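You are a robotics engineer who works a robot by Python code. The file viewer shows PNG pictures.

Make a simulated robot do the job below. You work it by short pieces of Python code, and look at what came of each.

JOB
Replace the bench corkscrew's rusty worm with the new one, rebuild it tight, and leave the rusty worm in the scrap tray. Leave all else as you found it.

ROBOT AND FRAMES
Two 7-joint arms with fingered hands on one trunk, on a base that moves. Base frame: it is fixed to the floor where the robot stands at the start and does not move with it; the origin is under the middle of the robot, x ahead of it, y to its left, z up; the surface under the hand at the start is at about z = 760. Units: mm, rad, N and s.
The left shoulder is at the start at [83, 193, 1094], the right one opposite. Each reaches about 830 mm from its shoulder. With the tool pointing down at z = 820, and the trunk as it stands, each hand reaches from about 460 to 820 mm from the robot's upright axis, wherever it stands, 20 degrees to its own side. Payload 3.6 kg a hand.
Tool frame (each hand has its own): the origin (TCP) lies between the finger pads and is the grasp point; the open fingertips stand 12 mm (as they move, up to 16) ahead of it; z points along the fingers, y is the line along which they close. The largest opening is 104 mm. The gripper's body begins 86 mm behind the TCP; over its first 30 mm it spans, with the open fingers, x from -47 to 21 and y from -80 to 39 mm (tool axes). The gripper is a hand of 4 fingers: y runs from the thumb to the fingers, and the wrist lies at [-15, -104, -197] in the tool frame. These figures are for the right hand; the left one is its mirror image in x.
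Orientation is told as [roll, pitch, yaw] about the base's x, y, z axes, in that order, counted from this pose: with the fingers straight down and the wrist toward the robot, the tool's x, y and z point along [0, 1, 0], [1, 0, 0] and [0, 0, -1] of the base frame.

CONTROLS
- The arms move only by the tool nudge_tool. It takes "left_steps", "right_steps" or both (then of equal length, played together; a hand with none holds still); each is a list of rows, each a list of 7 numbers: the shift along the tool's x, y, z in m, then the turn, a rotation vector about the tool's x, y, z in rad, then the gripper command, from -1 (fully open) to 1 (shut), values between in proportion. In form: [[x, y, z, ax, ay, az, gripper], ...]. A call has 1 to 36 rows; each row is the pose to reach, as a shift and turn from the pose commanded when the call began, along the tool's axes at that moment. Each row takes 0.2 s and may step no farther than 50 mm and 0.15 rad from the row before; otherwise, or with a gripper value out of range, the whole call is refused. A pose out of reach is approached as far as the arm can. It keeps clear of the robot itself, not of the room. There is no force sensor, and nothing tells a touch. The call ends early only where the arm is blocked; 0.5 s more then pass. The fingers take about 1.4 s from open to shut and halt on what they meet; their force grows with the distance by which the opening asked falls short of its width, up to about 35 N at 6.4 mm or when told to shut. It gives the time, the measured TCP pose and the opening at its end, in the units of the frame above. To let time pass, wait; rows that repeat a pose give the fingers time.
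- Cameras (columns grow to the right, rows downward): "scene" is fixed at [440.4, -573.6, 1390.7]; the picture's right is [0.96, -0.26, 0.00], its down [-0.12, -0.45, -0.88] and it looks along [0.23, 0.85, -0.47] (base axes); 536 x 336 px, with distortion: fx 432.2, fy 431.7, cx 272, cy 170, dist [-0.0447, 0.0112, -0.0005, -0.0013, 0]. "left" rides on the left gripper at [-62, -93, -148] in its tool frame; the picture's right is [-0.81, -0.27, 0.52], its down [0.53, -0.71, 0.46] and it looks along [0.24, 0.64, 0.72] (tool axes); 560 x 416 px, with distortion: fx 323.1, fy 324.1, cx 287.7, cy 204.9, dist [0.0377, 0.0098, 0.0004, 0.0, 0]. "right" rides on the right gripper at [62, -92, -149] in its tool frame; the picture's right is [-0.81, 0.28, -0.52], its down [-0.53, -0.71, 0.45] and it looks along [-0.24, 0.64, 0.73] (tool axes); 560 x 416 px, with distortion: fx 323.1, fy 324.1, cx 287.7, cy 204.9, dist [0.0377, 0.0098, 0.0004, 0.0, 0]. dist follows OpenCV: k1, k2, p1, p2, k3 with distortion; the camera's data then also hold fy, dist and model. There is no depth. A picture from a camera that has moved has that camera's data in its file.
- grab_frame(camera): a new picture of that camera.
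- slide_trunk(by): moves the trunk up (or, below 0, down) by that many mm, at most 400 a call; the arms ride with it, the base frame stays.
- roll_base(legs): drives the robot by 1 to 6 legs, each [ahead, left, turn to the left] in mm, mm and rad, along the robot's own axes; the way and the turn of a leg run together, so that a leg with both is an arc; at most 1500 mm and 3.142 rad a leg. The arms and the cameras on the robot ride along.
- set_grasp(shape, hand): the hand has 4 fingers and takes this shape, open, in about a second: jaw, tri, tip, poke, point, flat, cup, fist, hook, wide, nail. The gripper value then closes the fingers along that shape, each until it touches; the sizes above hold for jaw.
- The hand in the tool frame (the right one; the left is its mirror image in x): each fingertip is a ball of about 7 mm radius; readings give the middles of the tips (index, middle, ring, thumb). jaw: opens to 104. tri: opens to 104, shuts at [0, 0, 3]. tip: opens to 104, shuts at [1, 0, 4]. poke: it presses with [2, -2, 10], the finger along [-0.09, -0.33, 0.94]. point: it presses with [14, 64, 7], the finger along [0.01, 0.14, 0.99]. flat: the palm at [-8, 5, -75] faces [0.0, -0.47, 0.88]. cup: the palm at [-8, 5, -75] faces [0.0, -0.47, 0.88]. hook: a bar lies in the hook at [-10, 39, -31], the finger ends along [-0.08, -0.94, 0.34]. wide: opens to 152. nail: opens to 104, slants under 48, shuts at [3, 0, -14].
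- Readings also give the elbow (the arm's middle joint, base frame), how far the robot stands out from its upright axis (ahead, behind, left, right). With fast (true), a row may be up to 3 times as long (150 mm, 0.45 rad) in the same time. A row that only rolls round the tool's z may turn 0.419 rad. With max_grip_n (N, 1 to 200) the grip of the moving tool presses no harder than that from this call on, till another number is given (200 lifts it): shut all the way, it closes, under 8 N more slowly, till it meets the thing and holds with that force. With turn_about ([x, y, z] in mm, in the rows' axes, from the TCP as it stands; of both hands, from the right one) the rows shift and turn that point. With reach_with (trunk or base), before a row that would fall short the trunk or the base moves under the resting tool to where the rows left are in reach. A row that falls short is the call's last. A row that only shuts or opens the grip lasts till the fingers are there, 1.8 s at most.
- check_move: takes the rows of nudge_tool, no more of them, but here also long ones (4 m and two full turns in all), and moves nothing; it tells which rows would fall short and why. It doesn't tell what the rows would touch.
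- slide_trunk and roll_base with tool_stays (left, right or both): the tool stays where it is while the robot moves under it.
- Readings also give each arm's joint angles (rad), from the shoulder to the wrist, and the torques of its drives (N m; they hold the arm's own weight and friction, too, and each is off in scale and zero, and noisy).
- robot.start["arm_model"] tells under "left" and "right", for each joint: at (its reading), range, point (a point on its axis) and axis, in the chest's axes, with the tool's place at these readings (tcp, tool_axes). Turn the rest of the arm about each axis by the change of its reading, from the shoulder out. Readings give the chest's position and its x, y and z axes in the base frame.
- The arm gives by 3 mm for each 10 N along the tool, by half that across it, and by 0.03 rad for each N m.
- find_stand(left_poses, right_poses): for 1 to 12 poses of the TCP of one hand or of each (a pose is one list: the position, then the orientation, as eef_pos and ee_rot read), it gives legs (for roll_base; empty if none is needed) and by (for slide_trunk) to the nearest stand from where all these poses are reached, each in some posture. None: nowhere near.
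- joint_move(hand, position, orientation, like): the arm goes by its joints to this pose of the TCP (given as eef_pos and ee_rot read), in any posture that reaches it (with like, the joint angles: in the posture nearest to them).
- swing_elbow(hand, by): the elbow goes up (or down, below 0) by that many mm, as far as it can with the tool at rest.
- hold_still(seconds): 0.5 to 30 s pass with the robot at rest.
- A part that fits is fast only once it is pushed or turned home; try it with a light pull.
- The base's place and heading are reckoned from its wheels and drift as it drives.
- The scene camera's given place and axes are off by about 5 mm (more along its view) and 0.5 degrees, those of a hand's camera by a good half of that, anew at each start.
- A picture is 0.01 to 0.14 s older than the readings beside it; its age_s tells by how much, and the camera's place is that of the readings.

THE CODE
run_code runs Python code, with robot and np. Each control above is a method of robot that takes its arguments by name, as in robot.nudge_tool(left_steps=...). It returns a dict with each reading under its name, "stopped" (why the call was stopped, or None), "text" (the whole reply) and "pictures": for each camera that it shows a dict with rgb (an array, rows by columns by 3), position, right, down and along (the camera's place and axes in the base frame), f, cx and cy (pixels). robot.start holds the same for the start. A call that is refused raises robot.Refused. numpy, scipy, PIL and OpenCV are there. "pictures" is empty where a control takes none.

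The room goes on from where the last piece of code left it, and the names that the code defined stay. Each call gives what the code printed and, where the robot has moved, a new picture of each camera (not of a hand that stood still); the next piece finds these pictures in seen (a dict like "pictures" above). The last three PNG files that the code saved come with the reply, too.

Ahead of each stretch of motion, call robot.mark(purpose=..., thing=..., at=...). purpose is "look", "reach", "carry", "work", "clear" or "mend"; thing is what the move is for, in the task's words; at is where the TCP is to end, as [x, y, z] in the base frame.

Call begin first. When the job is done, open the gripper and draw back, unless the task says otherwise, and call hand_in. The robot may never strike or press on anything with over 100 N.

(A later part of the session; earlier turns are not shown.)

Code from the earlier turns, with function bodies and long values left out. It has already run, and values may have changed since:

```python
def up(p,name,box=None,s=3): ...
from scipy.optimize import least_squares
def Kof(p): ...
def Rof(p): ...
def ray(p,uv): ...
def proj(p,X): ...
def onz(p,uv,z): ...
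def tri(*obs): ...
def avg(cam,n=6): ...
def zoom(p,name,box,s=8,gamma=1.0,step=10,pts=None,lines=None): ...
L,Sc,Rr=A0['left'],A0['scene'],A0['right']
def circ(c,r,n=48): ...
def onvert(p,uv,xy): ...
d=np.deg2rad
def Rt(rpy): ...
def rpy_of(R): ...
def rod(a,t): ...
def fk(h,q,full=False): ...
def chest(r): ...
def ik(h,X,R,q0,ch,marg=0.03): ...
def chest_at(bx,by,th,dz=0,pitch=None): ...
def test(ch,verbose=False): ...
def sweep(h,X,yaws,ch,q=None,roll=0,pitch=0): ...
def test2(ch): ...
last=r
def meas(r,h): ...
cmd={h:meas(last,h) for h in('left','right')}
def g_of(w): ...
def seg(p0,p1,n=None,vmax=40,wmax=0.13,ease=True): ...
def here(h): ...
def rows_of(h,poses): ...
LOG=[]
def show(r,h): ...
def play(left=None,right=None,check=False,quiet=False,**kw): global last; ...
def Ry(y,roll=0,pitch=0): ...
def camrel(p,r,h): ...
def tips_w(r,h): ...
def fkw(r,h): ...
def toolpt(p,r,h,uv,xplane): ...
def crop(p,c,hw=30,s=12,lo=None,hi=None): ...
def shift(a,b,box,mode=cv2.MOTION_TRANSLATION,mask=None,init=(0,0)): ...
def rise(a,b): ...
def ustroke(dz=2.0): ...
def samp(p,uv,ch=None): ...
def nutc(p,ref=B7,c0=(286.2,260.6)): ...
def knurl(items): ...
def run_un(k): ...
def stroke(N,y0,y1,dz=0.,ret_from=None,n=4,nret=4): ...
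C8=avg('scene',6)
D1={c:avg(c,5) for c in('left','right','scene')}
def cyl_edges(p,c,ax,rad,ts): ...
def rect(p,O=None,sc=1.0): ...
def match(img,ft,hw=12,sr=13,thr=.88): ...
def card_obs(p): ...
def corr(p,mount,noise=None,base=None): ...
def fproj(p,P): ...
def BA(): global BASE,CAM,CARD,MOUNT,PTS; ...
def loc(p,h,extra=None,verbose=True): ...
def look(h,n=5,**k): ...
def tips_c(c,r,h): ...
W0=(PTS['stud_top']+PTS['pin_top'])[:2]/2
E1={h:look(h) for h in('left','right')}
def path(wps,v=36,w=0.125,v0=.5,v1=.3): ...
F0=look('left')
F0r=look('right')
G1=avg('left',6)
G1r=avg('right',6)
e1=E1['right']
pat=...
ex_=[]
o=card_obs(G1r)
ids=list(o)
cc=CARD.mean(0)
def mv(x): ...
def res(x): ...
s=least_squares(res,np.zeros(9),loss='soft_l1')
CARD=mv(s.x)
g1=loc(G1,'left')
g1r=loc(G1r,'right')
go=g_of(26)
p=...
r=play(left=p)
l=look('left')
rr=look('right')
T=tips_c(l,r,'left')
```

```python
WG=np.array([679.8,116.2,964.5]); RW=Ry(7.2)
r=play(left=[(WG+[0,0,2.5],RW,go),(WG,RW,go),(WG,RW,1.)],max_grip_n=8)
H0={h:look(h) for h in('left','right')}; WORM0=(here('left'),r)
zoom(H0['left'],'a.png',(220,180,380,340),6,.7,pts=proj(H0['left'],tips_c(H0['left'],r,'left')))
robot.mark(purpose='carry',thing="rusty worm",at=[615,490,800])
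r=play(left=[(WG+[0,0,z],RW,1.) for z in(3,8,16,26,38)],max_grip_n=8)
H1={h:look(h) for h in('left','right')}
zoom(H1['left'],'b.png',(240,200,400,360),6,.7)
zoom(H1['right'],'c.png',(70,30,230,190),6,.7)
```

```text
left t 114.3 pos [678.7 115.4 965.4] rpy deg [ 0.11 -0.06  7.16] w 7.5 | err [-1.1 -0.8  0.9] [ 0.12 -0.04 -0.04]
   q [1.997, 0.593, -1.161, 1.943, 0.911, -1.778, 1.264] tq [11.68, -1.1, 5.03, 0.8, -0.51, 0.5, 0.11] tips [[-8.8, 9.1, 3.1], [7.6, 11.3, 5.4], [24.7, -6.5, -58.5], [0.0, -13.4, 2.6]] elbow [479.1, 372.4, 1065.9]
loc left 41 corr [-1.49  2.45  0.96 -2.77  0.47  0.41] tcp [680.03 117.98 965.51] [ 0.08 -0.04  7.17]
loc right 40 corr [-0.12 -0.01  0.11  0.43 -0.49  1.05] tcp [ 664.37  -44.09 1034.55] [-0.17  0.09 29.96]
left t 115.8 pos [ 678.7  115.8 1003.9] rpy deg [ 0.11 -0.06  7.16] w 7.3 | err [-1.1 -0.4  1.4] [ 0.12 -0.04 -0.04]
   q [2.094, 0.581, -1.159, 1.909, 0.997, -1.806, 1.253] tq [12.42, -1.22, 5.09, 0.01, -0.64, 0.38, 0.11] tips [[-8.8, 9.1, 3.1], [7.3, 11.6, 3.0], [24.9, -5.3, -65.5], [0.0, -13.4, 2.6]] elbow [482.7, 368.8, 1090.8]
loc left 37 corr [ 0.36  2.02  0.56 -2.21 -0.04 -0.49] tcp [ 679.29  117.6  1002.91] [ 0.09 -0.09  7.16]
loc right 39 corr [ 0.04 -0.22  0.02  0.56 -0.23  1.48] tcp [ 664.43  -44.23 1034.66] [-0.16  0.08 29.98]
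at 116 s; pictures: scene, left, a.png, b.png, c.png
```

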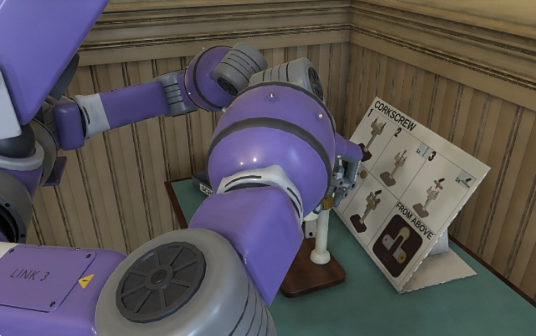

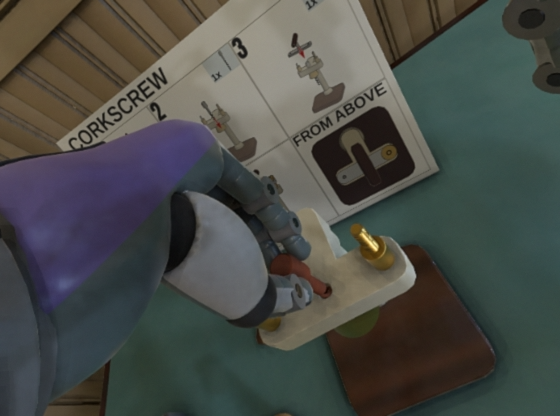

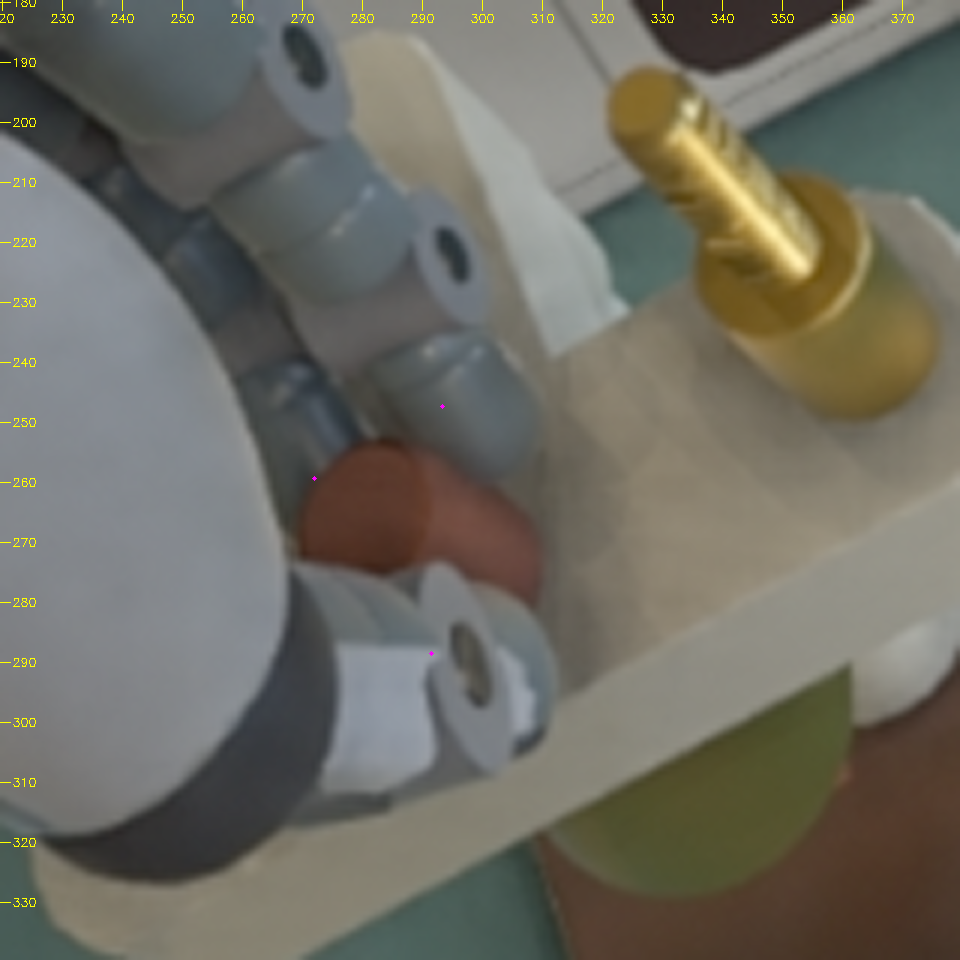

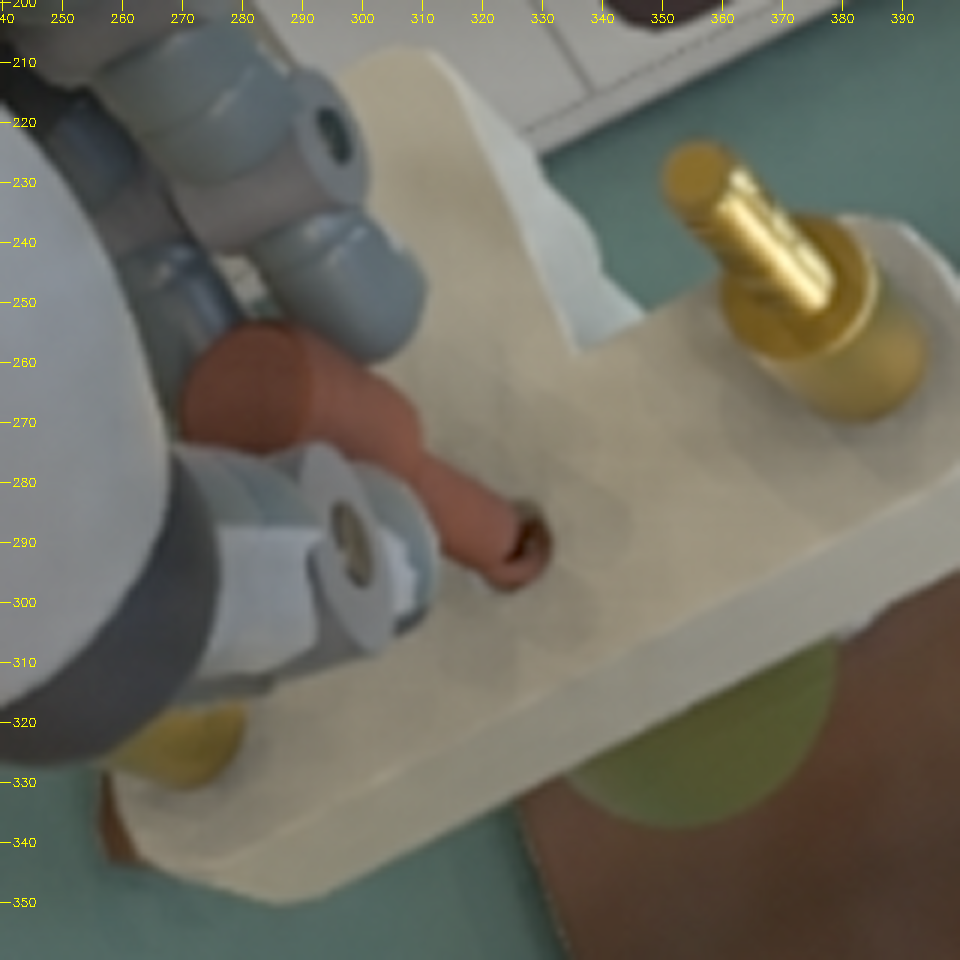

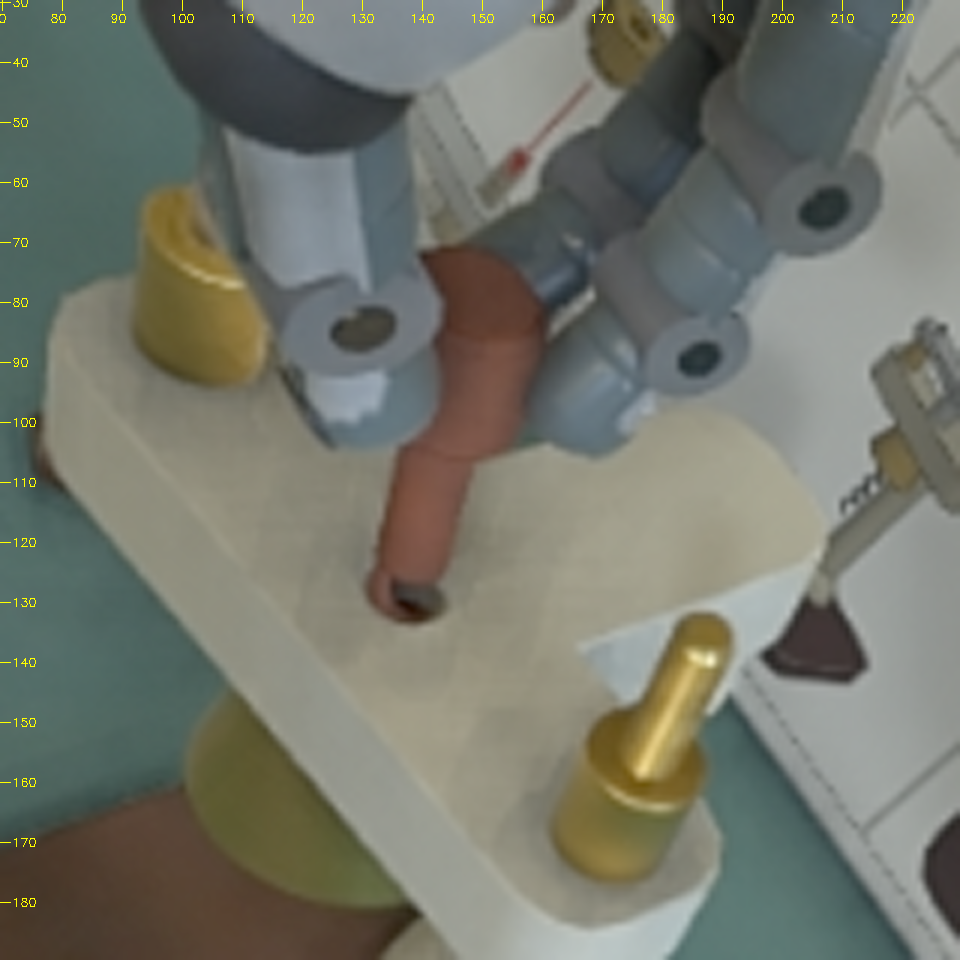

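```python
p=[(WG+[0,0,z],RW,1.) for z in(48,62,78,94,106,114)]
play(left=p,check=True)
r=play(left=p,max_grip_n=8)
H2={h:look(h) for h in('left','right')}; WORM2=(here('left'),r)
zoom(H2['left'],'a.png',(260,230,420,370),7,.7)
zoom(H2['right'],'b.png',(90,0,230,170),7,.7)
for n,uv in dict(rim1=(301,284.5),rim2=(343,321),rim3=(238.5,373),lab1=(333,349),lab2=(297,401),bot=(351,326)).items(): print(n,onz(CAM['L0'],uv,760),onz(CAM['L0'],uv,785))
zoom(CAM['L1'],'c.png',(290,335,430,416),8,.6)
```

```text
6 rows: every row is in reach
left fingertips at the last pose, as now bent (base frame): [[688.0, 109.0, 1074.0], [689.0, 126.0, 1074.0], [670.0, 141.0, 1143.0], [664.0, 115.0, 1075.0]]
left t 117.3 pos [ 679.5  116.  1078.5] rpy deg [ 0.11 -0.06  7.16] w 7.3 | err [-0.3 -0.2  0. ] [ 0.12 -0.04 -0.04]
   q [2.347, 0.567, -1.236, 1.787, 1.192, -1.798, 1.223] tq [12.27, -1.09, 5.12, -0.22, -0.76, 0.51, 0.11] tips [[-8.8, 9.1, 3.1], [8.2, 12.2, 5.1], [24.9, -5.3, -65.5], [0.0, -13.4, 2.6]] elbow [477.5, 365.6, 1160.2]
loc left 41 corr [ 0.22  1.84 -1.   -1.3  -0.23  0.84] tcp [ 679.93  118.16 1077.84] [ 0.14 -0.05  7.18]
loc right 44 corr [-0.2  -0.27  0.01  0.79 -0.64  1.36] tcp [ 664.22  -44.26 1034.47] [-0.16  0.07 29.98]
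rim1 [689.11 443.57 760.  ] [675.86 433.72 785.  ]
rim2 [597.53 395.7  760.  ] [588.8  388.22 785.  ]
rim3 [602.19 608.53 760.  ] [593.23 590.54 785.  ]
lab1 [567.08 427.77 760.  ] [559.85 418.71 785.  ]
lab2 [524.62 511.2  760.  ] [519.5  498.02 785.  ]
bot [585.22 386.68 760.  ] [577.1  379.64 785.  ]
at 117 s; pictures: scene, left, a.png, b.png, c.png
```

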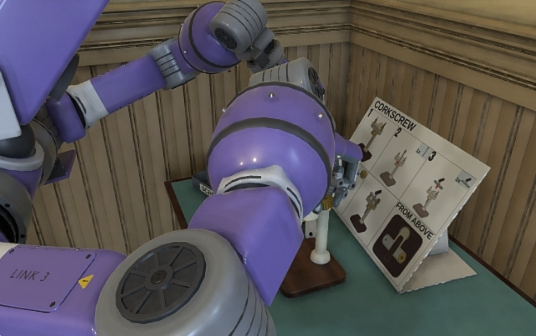

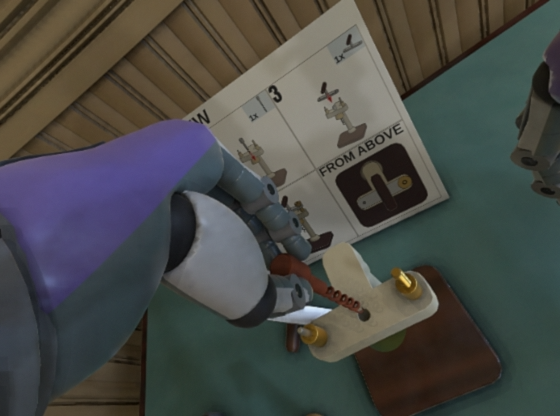

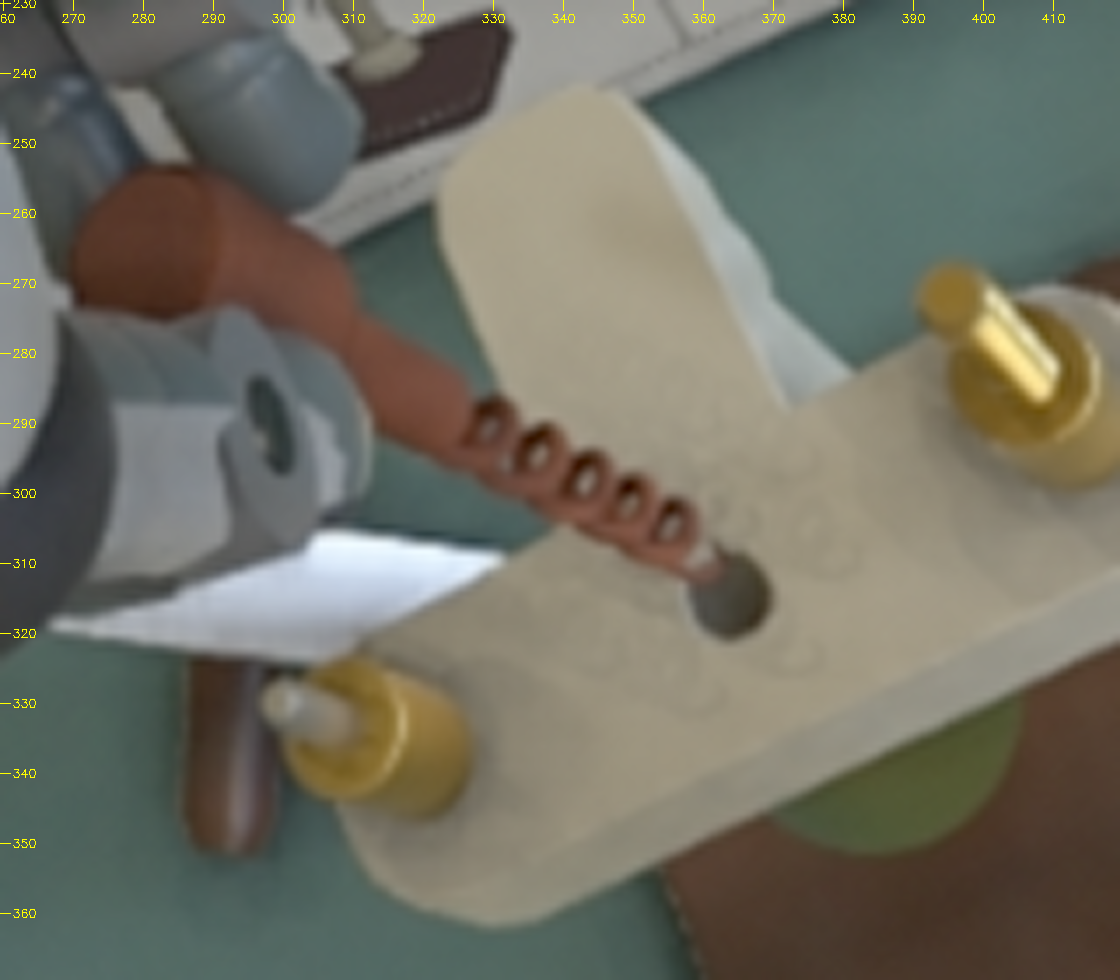

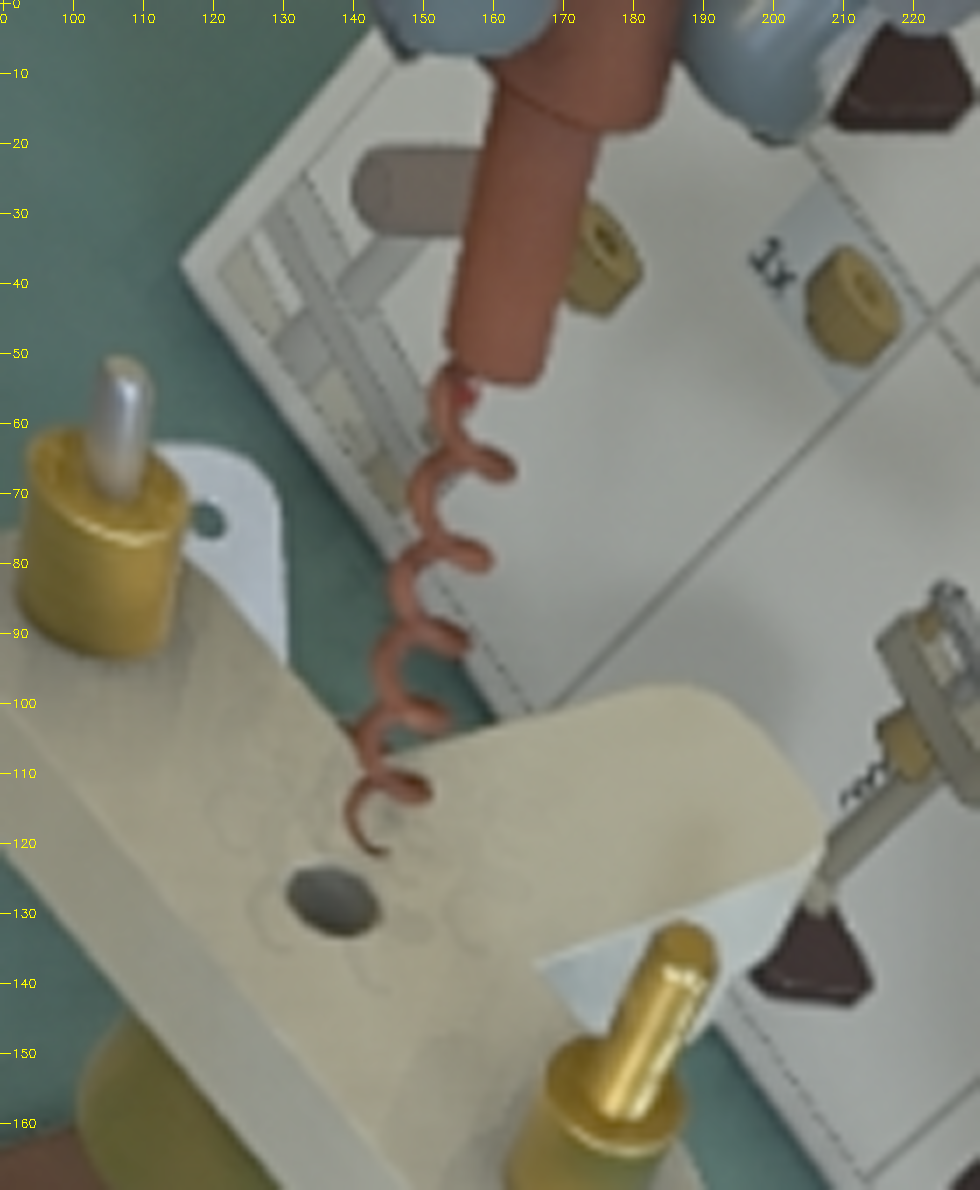

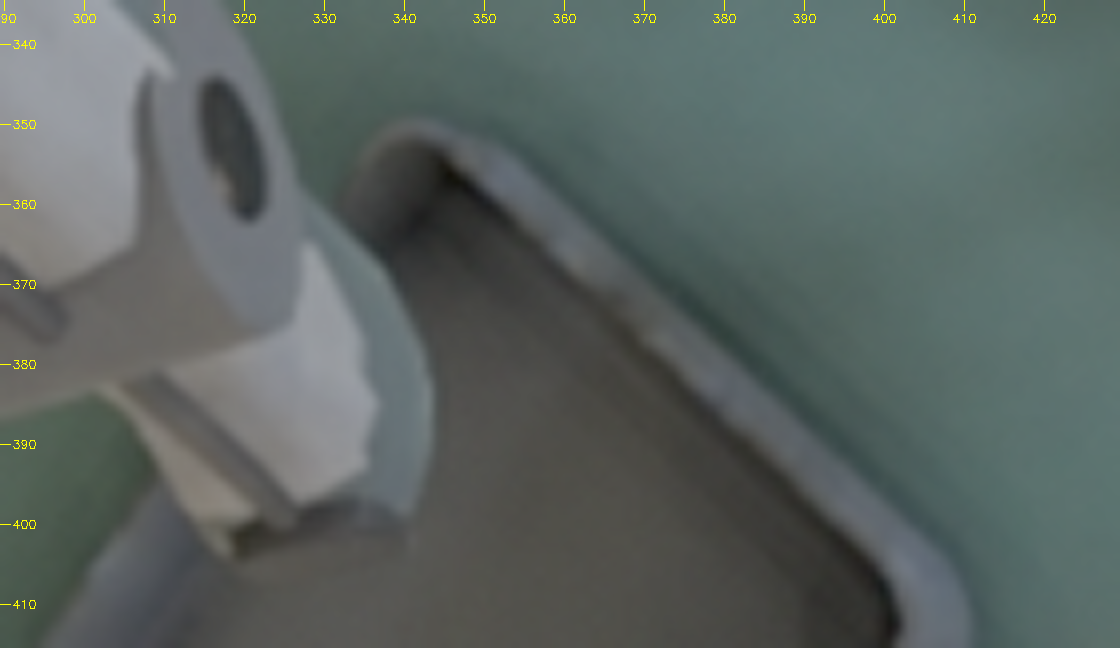

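```python
print('rim1',tri((CAM['L0'],(300.5,284.7)),(CAM['L1'],(341,350))))
print('rim2',tri((CAM['L0'],(343,321)),(CAM['L1'],(403.5,409))))
zoom(Sc,'a.png',(100,230,260,336),7,.55)
cs=corr(C8,MOUNT['scene'])
zoom(D1['scene'],'b.png',(150,150,260,230),10,.6)
HOLE=tri((H2['left'],(364,314.7)),(H2['right'],(137.3,128.3))); print('hole',HOLE)
print('table left edge',[onz(CAM['L0'],uv,760) for uv in[(238,347),(256,412)]],[onz(CAM['S'],uv,760) for uv in[(240,169.3),(338,150.5)]])
```

```text
rim1 (array([676.11, 435.01, 784.78]), [array([-0.1,  0.1]), array([ 0.1, -0.1])])
rim2 (array([584.29, 383.75, 798.16]), [array([ 0.3, -0.2]), array([-0.4,  0.3])])
hole (array([679.72, 116.74, 949.51]), [array([ 0. , -0.1]), array([-0.1, -0. ])])
table left edge [array([643.68, 600.62, 760.  ]), array([535.83, 587.12, 760.  ])] [array([653.84, 598.03, 760.  ]), array([997.18, 642.32, 760.  ])]
at 117 s; pictures: a.png, b.png
```

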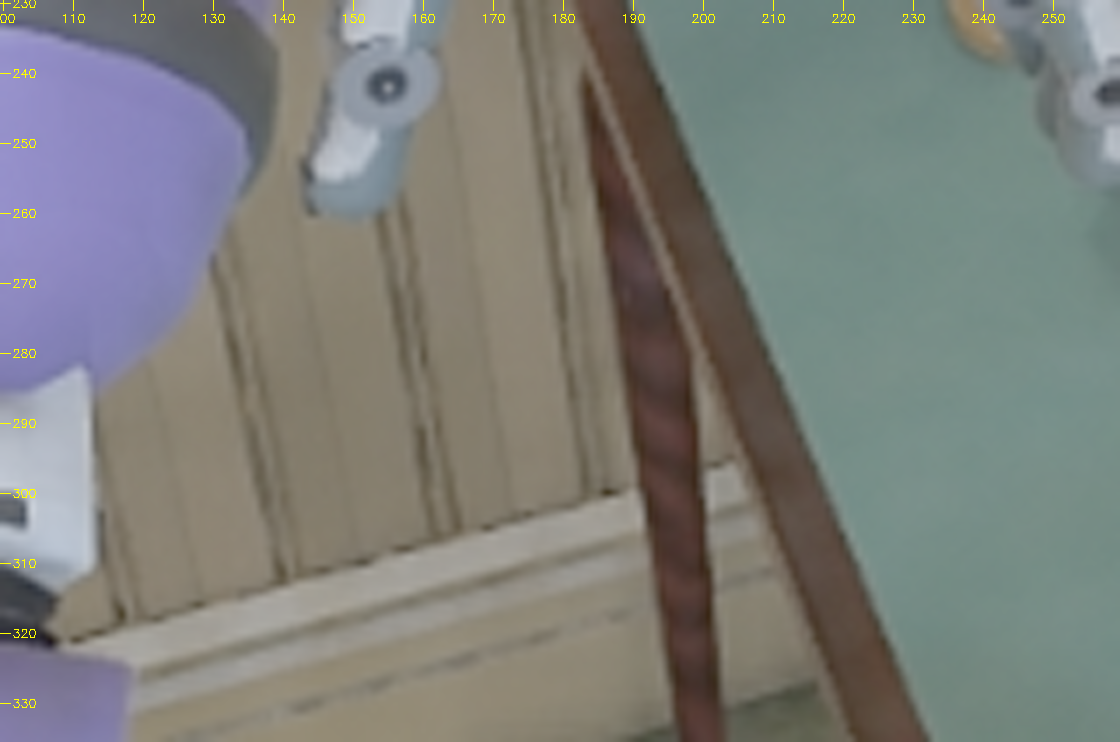

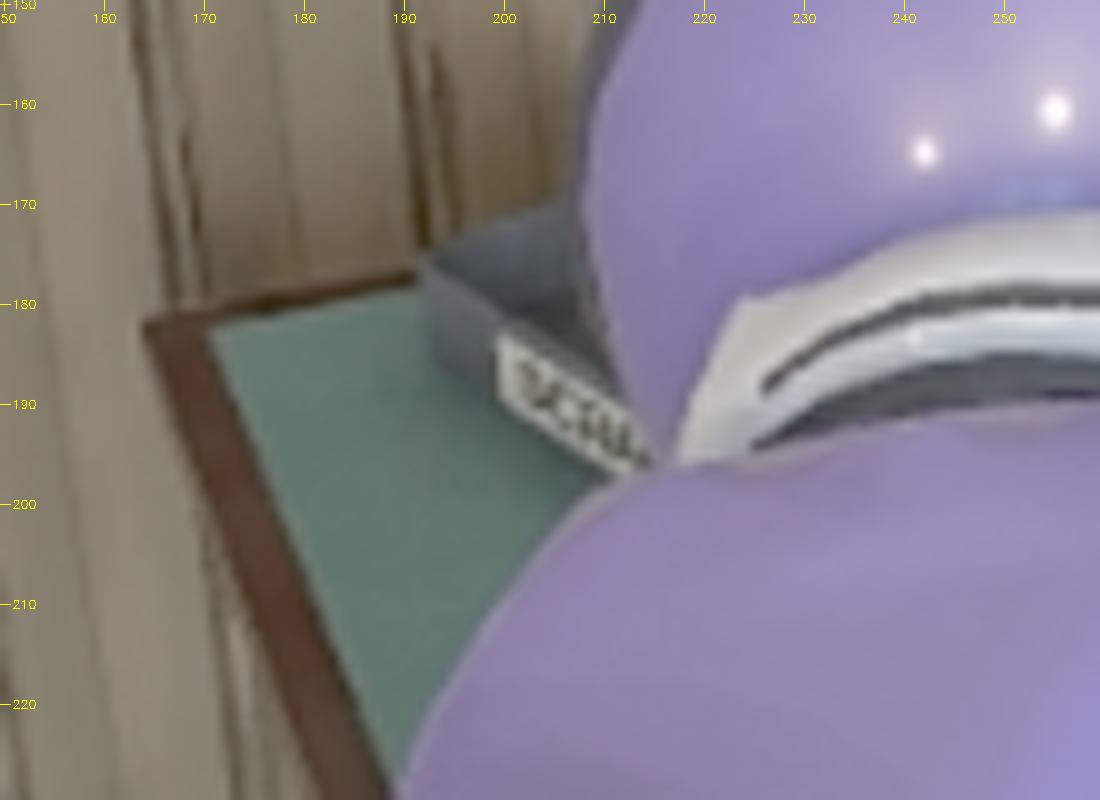

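```python
print('wall foot',onz(CAM['S'],(193,333),0),onz(CAM['S'],(214,327),0))
cor=[onz(CAM['L0'],(300.5,284.7),790),onz(CAM['L0'],(343.5,321),790),onz(CAM['L0'],(238.5,373),790),onz(CAM['S'],(191.8,176),790)]
print(np.array(cor)); TC=np.mean(cor,0); tl=(cor[2]+cor[3]-cor[0]-cor[1])/2; print(TC,np.linalg.norm(tl),np.rad2deg(np.arctan2(tl[1],tl[0]))); tl/=np.linalg.norm(tl)
hd=np.rad2deg(np.arctan2(tl[1],tl[0]))-90
def lean(a,yaw=None):
    yaw=hd if yaw is None else yaw
    return rod([np.cos(d(yaw)),np.sin(d(yaw)),0],-d(a))@Ry(yaw)
print(lean(45)[:,2])
tipT=np.r_[(TC-tl*58)[:2],767]
X45=tipT-lean(45)[:,2]*119; print(tipT,X45)
p=path([here('left'),([668,125,1100],RW,1.),([640,215,1105],lean(5,12),1.),([590,400,1030],lean(25,hd),1.),(X45+[0,0,75],lean(45),1.)],v=34)
print([q[0].round().tolist() for q in p]); print([(q[0]+q[1][:,2]*119).round().tolist() for q in p])
play(left=p+seg(p[-1],(X45-[0,0,36],lean(45),1.)),check=True)
chn=chest(last); q=np.array(last['left_joint angles'])
for X,R,g in p+[(X45-[0,0,36],lean(45),1.)]:
    q,e=ik('left',X,R,q,chn); Pj=fk('left',q,True)[2]@chn[1].T+chn[0]
print(q,e,Pj.round())
```

```text
wall foot [451.14 687.1    0.  ] [536.96 695.77   0.  ]
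[[673.35 432.74 790.  ]
 [586.72 386.   790.  ]
 [591.44 586.95 790.  ]
 [503.07 539.01 790.  ]]
[588.64 486.18 790.  ] 174.49490859241098 118.32225688871993
[ 0.34 -0.62 -0.71]
[616.16 435.12 767.  ] [576.24 509.19 851.15]
[[671.0, 122.0, 1097.0], [657.0, 149.0, 1103.0], [649.0, 181.0, 1105.0], [640.0, 214.0, 1105.0], [631.0, 246.0, 1102.0], [621.0, 277.0, 1094.0], [612.0, 307.0, 1082.0], [604.0, 337.0, 1067.0], [597.0, 365.0, 1051.0], [591.0, 394.0, 1034.0], [587.0, 421.0, 1016.0], [583.0, 447.0, 994.0], [580.0, 470.0, 971.0], [578.0, 488.0, 952.0], [577.0, 501.0, 937.0], [576.0, 509.0, 926.0]]
[[671.0, 122.0, 978.0], [657.0, 147.0, 984.0], [650.0, 176.0, 986.0], [642.0, 204.0, 986.0], [635.0, 231.0, 984.0], [628.0, 257.0, 976.0], [623.0, 282.0, 966.0], [619.0, 306.0, 953.0], [616.0, 328.0, 939.0], [614.0, 351.0, 925.0], [613.0, 372.0, 911.0], [613.0, 391.0, 894.0], [614.0, 408.0, 876.0], [614.0, 420.0, 861.0], [615.0, 429.0, 850.0], [616.0, 435.0, 842.0]]
20 rows: every row is in reach
left fingertips at the last pose, as now bent (base frame): [[587.0, 506.0, 818.0], [585.0, 517.0, 805.0], [540.0, 563.0, 843.0], [564.0, 501.0, 813.0]]
[ 2.49  1.85 -2.29  1.66  2.34 -0.41 -0.07] 0.004696881704657577 [[ 207.  154. 1094.]
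 [ 207.  222. 1094.]
 [ 183.  312. 1085.]
 [ 153.  528. 1054.]
 [ 233.  568. 1016.]
 [ 413.  592.  944.]
 [ 457.  580.  913.]]
at 117 s; pictures: scene
```

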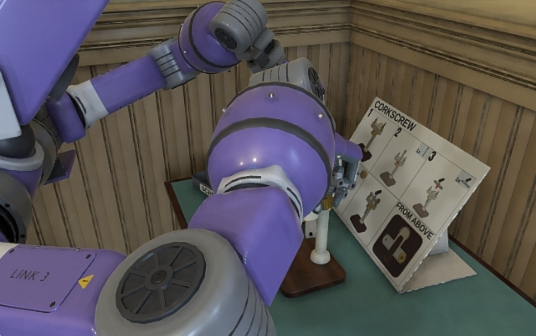

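```python
RL=lean(35); Xc=np.r_[(TC+tl*16)[:2],767+97.5]
robot.mark(purpose='carry',thing="rusty worm to the scrap tray",at=[574,513,812])
p=path([here('left'),([665,122,1102],RW,1.),([630,215,1108],lean(4,12),1.),([592,400,1025],lean(22,hd),1.),(Xc+[0,0,45],RL,1.)],v=32)
play(left=p,check=True)
r=play(left=p,max_grip_n=8)
I1=corr(avg('left',4),MOUNT['left'])
X,R=meas(r,'left')
zoom(I1,'a.png',(200,120,560,416),3.5,.6,step=20,pts=proj(I1,[X+R[:,2]*119,np.r_[(TC-tl*52)[:2],764]]),lines=[proj(I1,np.array(cor)[[0,1,3,2,0]])])
```

```text
18 rows: every row is in reach
left fingertips at the last pose, as now bent (base frame): [[592.0, 496.0, 911.0], [589.0, 509.0, 900.0], [548.0, 549.0, 948.0], [568.0, 492.0, 907.0]]
left t 121.3 pos [582.3 501.1 911.2] rpy deg [-34.84  -0.23  28.36] w 8.0 | err [1.25 0.84 1.7 ] [ 0.25 -0.12  0.04]
   q [2.089, 1.868, -1.623, 1.852, 1.775, -0.618, 0.567] tq [2.45, -0.81, 5.87, 0.33, 0.14, 1.2, 0.2] tips [[-9.9, 9.3, 4.5], [9.1, 11.3, 4.3], [25.0, -4.0, -66.3], [-1.0, -13.3, 3.7]] elbow [144.1, 525.7, 1093.7]
at 121 s; pictures: scene, left, a.png
```

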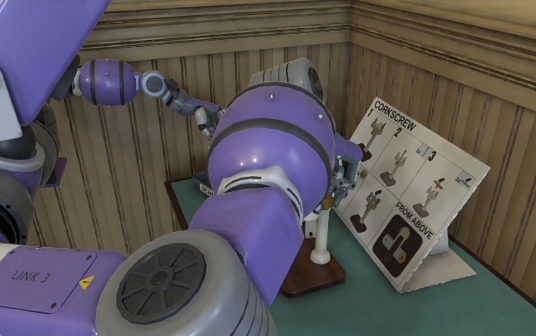

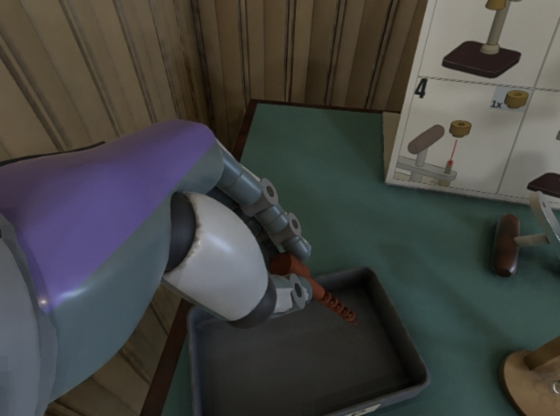

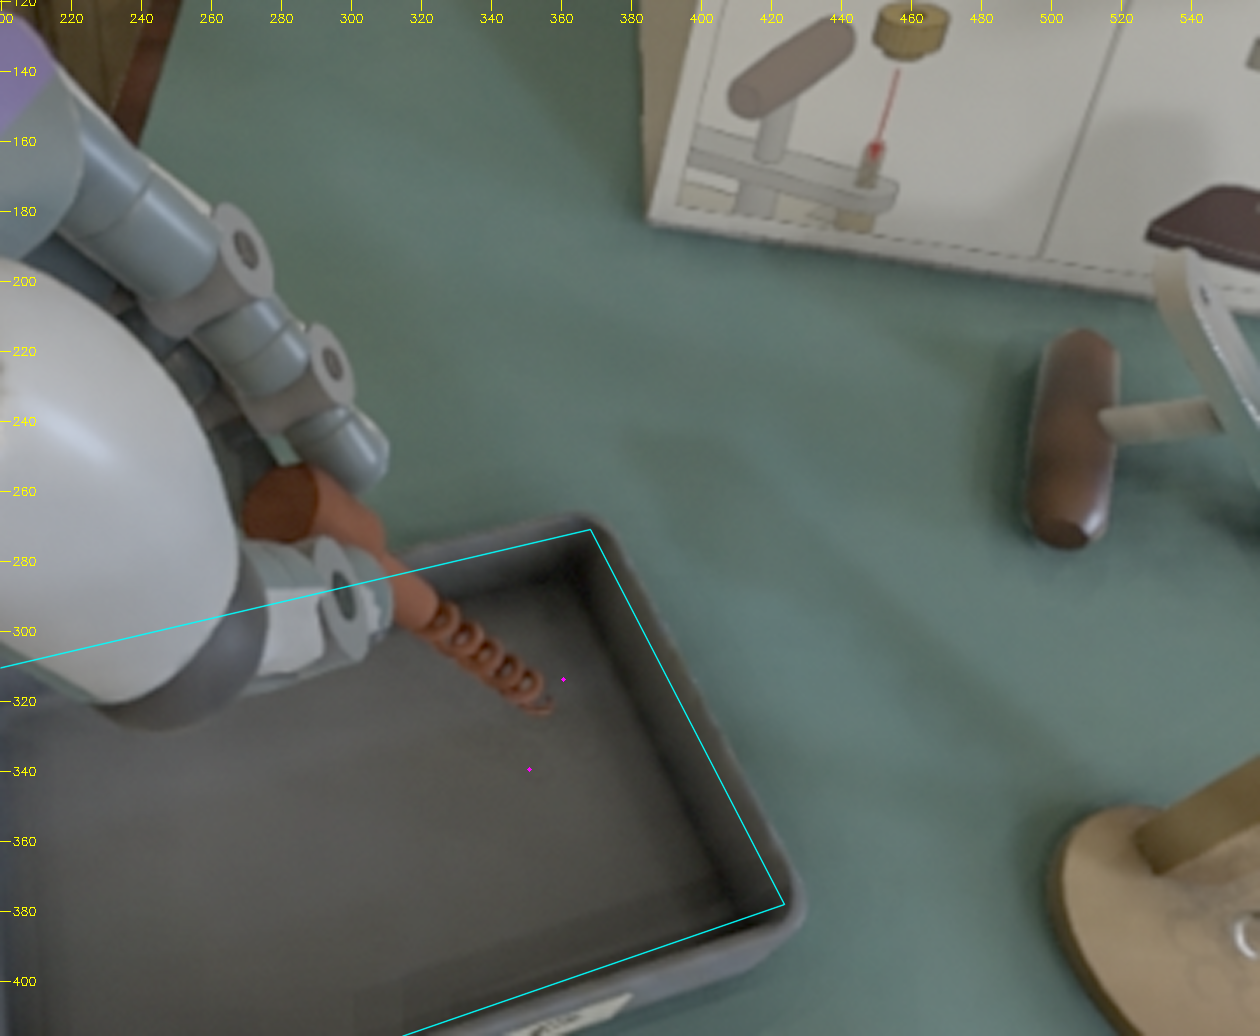

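```python
Xf=np.r_[(TC+tl*36)[:2],806]
p=[(Xc+[0,0,z],RL,1.) for z in(28,12,2)]+[(np.r_[(TC+tl*a)[:2],z],RL,1.) for a,z in((23,854),(29,841),(33,828),(35,816),(36,806))]
play(left=p,check=True)
r=play(left=p,max_grip_n=8)
I2=avg('left',3); zoom(I2,'a.png',(180,150,560,416),3.5,.6,step=20)
```

```text
8 rows: every row is in reach
left fingertips at the last pose, as now bent (base frame): [[583.0, 513.0, 807.0], [579.0, 528.0, 797.0], [539.0, 568.0, 845.0], [560.0, 510.0, 803.0]]
left t 123.5 pos [570.9 519.  804.8] rpy deg [-34.84  -0.23  28.36] w 8.0 | err [-0.67  1.13 -1.2 ] [ 0.25 -0.12  0.04]
   q [2.136, 1.798, -2.004, 1.71, 2.056, -0.33, 0.183] tq [3.27, -1.58, 4.99, 0.38, 0.28, 1.04, 0.01] tips [[-8.5, 9.2, 3.5], [8.5, 11.8, 5.1], [25.0, -4.0, -66.3], [0.1, -14.7, 3.5]] elbow [161.8, 532.1, 1084.1]
at 123 s; pictures: scene, left, a.png
```

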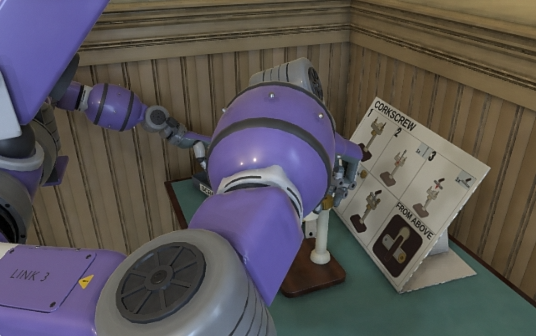

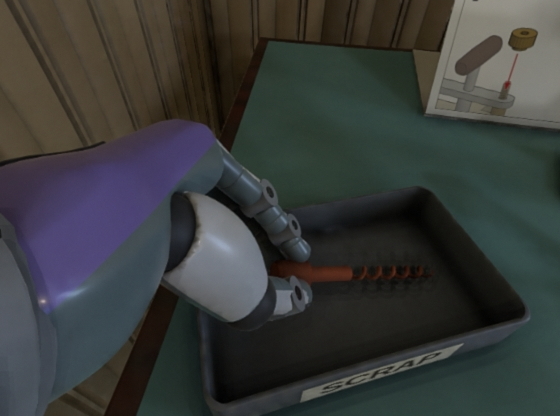

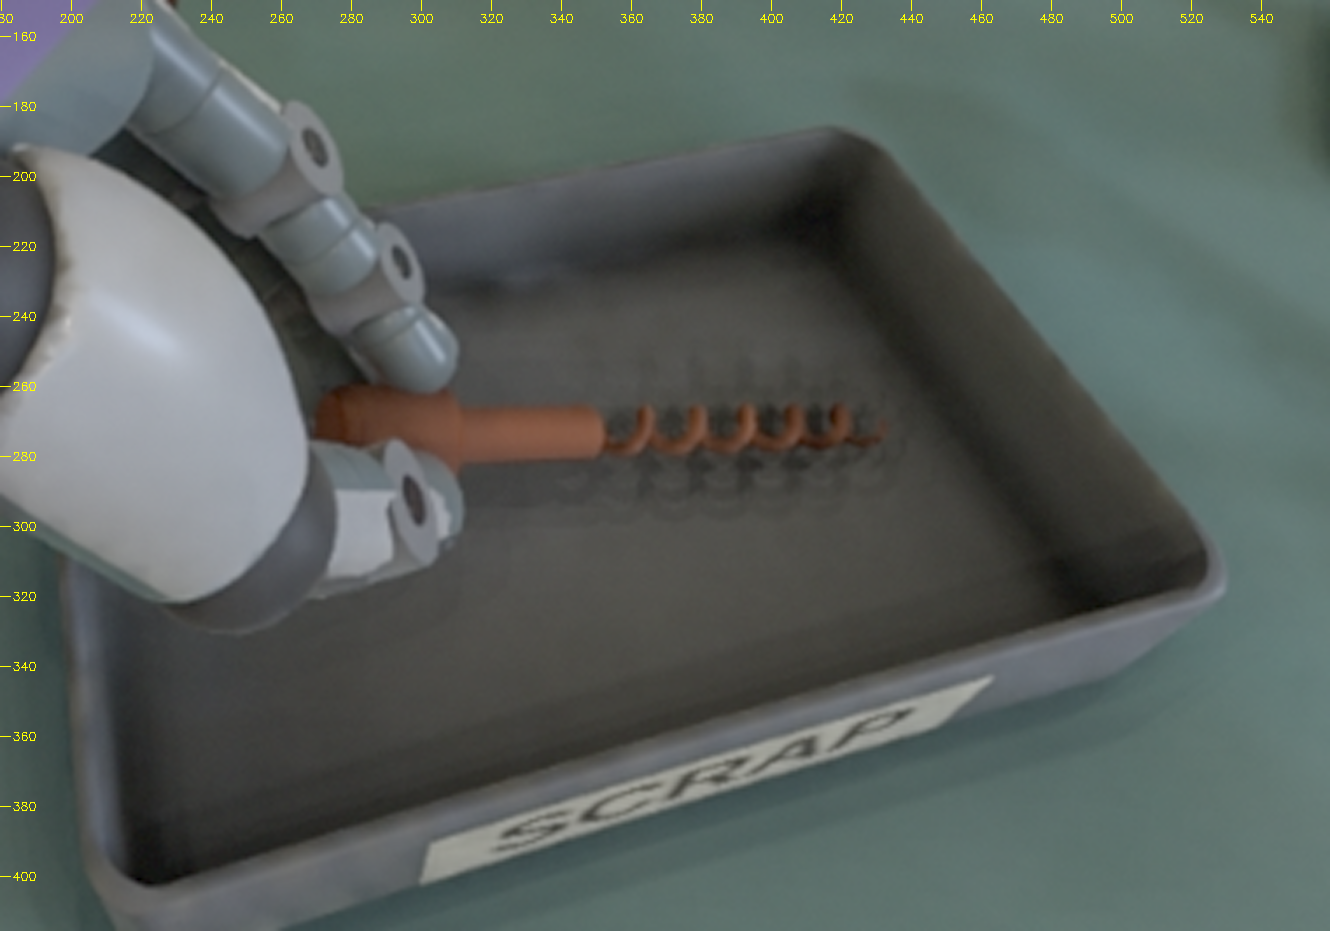

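```python
robot.mark(purpose='clear',thing="rusty worm",at=[585,490,880])
go=g_of(27)
r=play(left=[(Xf,RL,go)],max_grip_n=8,quiet=True)
I3=avg('left',2)
NW=PTS['newtop'].copy()
robot.mark(purpose='reach',thing="new worm",at=[610,280,889])
p=path([here('left'),([575,510,850],RL,go),([592,420,925],lean(18,hd-5),go),([607,305,940],lean(2,9),go),([NW[0],NW[1],925],RW,go),([NW[0],NW[1],910],RW,go)],v=34)
print([q[0].round().tolist() for q in p]); play(left=p,check=True)
r=play(left=p); print(fkw(r,'left'))
l=look('left'); T=tips_c(l,r,'left'); print(T)
zoom(I3,'b.png',(180,150,560,416),3,.6,step=20)
zoom(l,'a.png',(240,200,420,380),6,.7,pts=proj(l,T),lines=[proj(l,circ([*NW[:2],z],8.2)) for z in(NW[2]-18.7,NW[2])])
```

```text
[[573.0, 516.0, 827.0], [576.0, 508.0, 855.0], [580.0, 490.0, 881.0], [584.0, 466.0, 902.0], [589.0, 439.0, 918.0], [594.0, 409.0, 928.0], [598.0, 377.0, 934.0], [602.0, 346.0, 938.0], [606.0, 315.0, 940.0], [609.0, 291.0, 936.0], [610.0, 280.0, 923.0], [610.0, 280.0, 910.0]]
12 rows: every row is in reach
left fingertips at the last pose, as now bent (base frame): [[631.0, 274.0, 905.0], [629.0, 291.0, 906.0], [599.0, 304.0, 967.0], [587.0, 279.0, 907.0]]
left t 127.6 pos [609.3 280.8 910.7] rpy deg [0.   0.06 7.22] w 25.3 | err [-0.71  0.57  0.7 ] [-0.01  0.06  0.02]
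   q [2.053, 1.269, -1.421, 2.283, 0.997, -1.37, 1.183] tq [7.67, -0.39, 4.82, 0.15, -0.72, 0.62, 0.13] tips [[-8.7, 20.1, 4.8], [8.3, 21.8, 4.1], [24.7, -7.2, -54.6], [1.0, -22.5, 2.6]] elbow [325.0, 511.2, 1086.5]
(array([609.43, 281.13, 910.18]), array([-0.01, -0.06,  7.29]))
loc left 21 corr [-1.02  1.63  0.03  0.04  1.07  2.  ] tcp [610.77 281.23 909.79] [ 0.01 -0.09  7.31]
[[631.82 275.16 905.02]
 [631.34 292.24 905.73]
 [600.39 304.78 964.39]
 [588.33 279.35 907.16]]
at 128 s; pictures: scene, left, b.png, a.png
```

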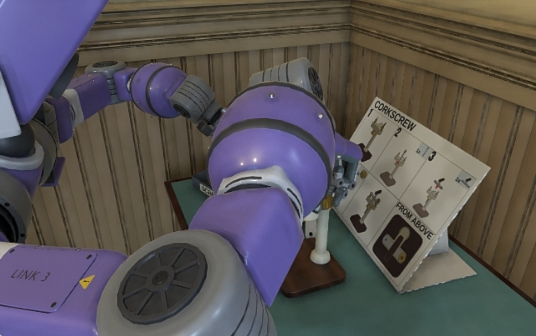

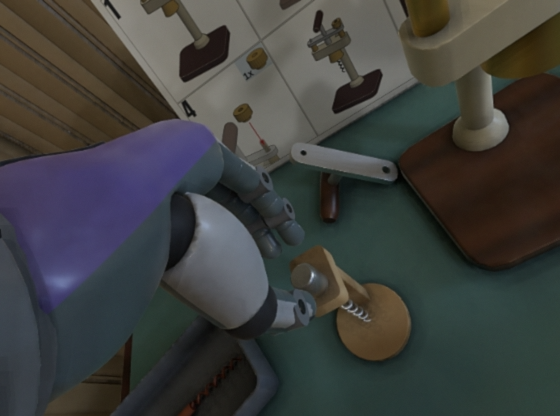

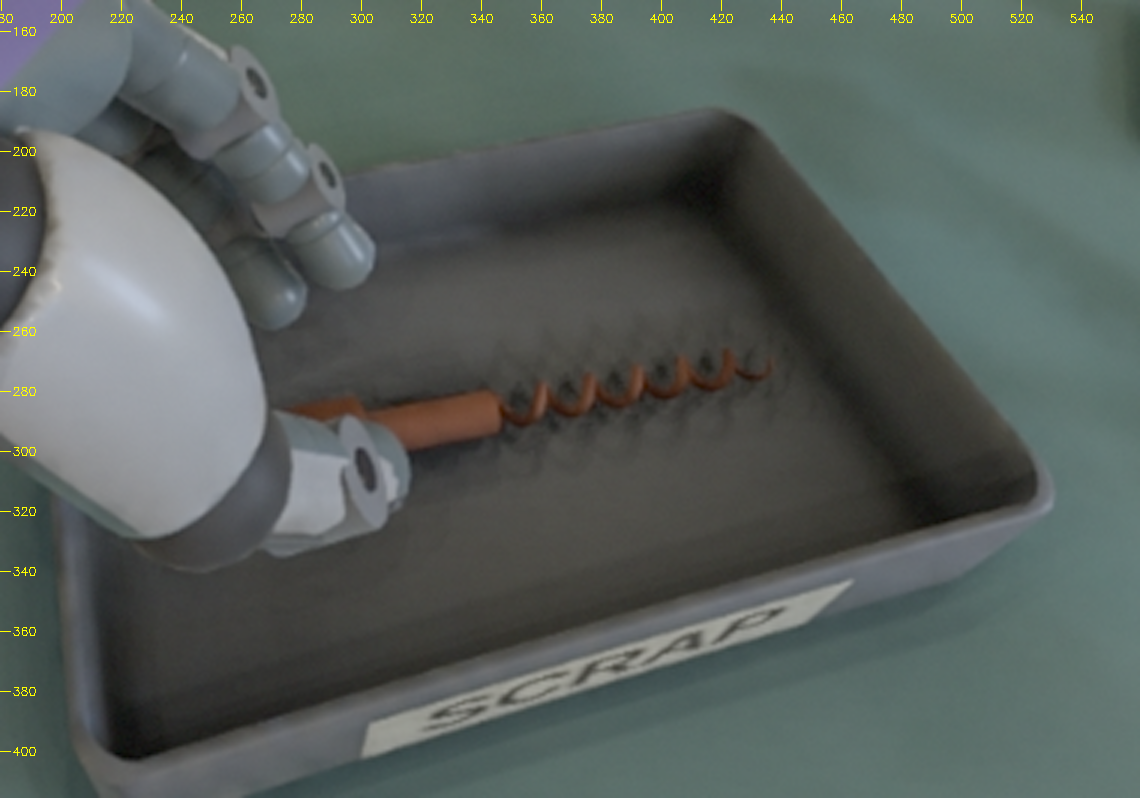

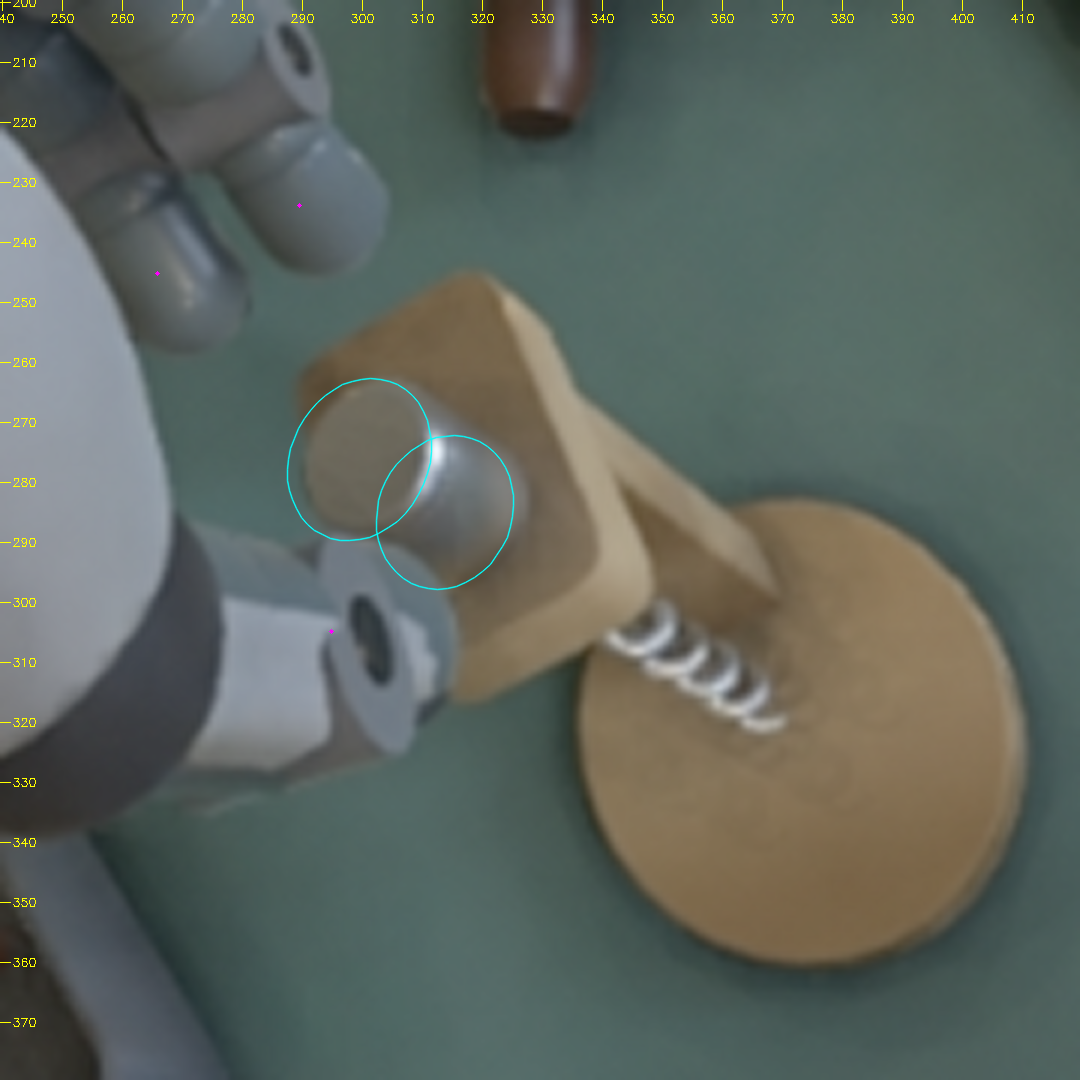

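```python
J0=l
zoom(g1,'a.png',(350,345,430,416),12,.7,step=5,lines=[proj(g1,circ([*NW[:2],z],8.2)) for z in(NW[2]-18.7,NW[2])])
zoom(CAM['L1'],'b.png',(430,305,510,390),12,.7,step=5,lines=[proj(CAM['L1'],circ([*NW[:2],z],8.2)) for z in(NW[2]-18.7,NW[2])])
```

```text
at 128 s; pictures: a.png, b.png
```

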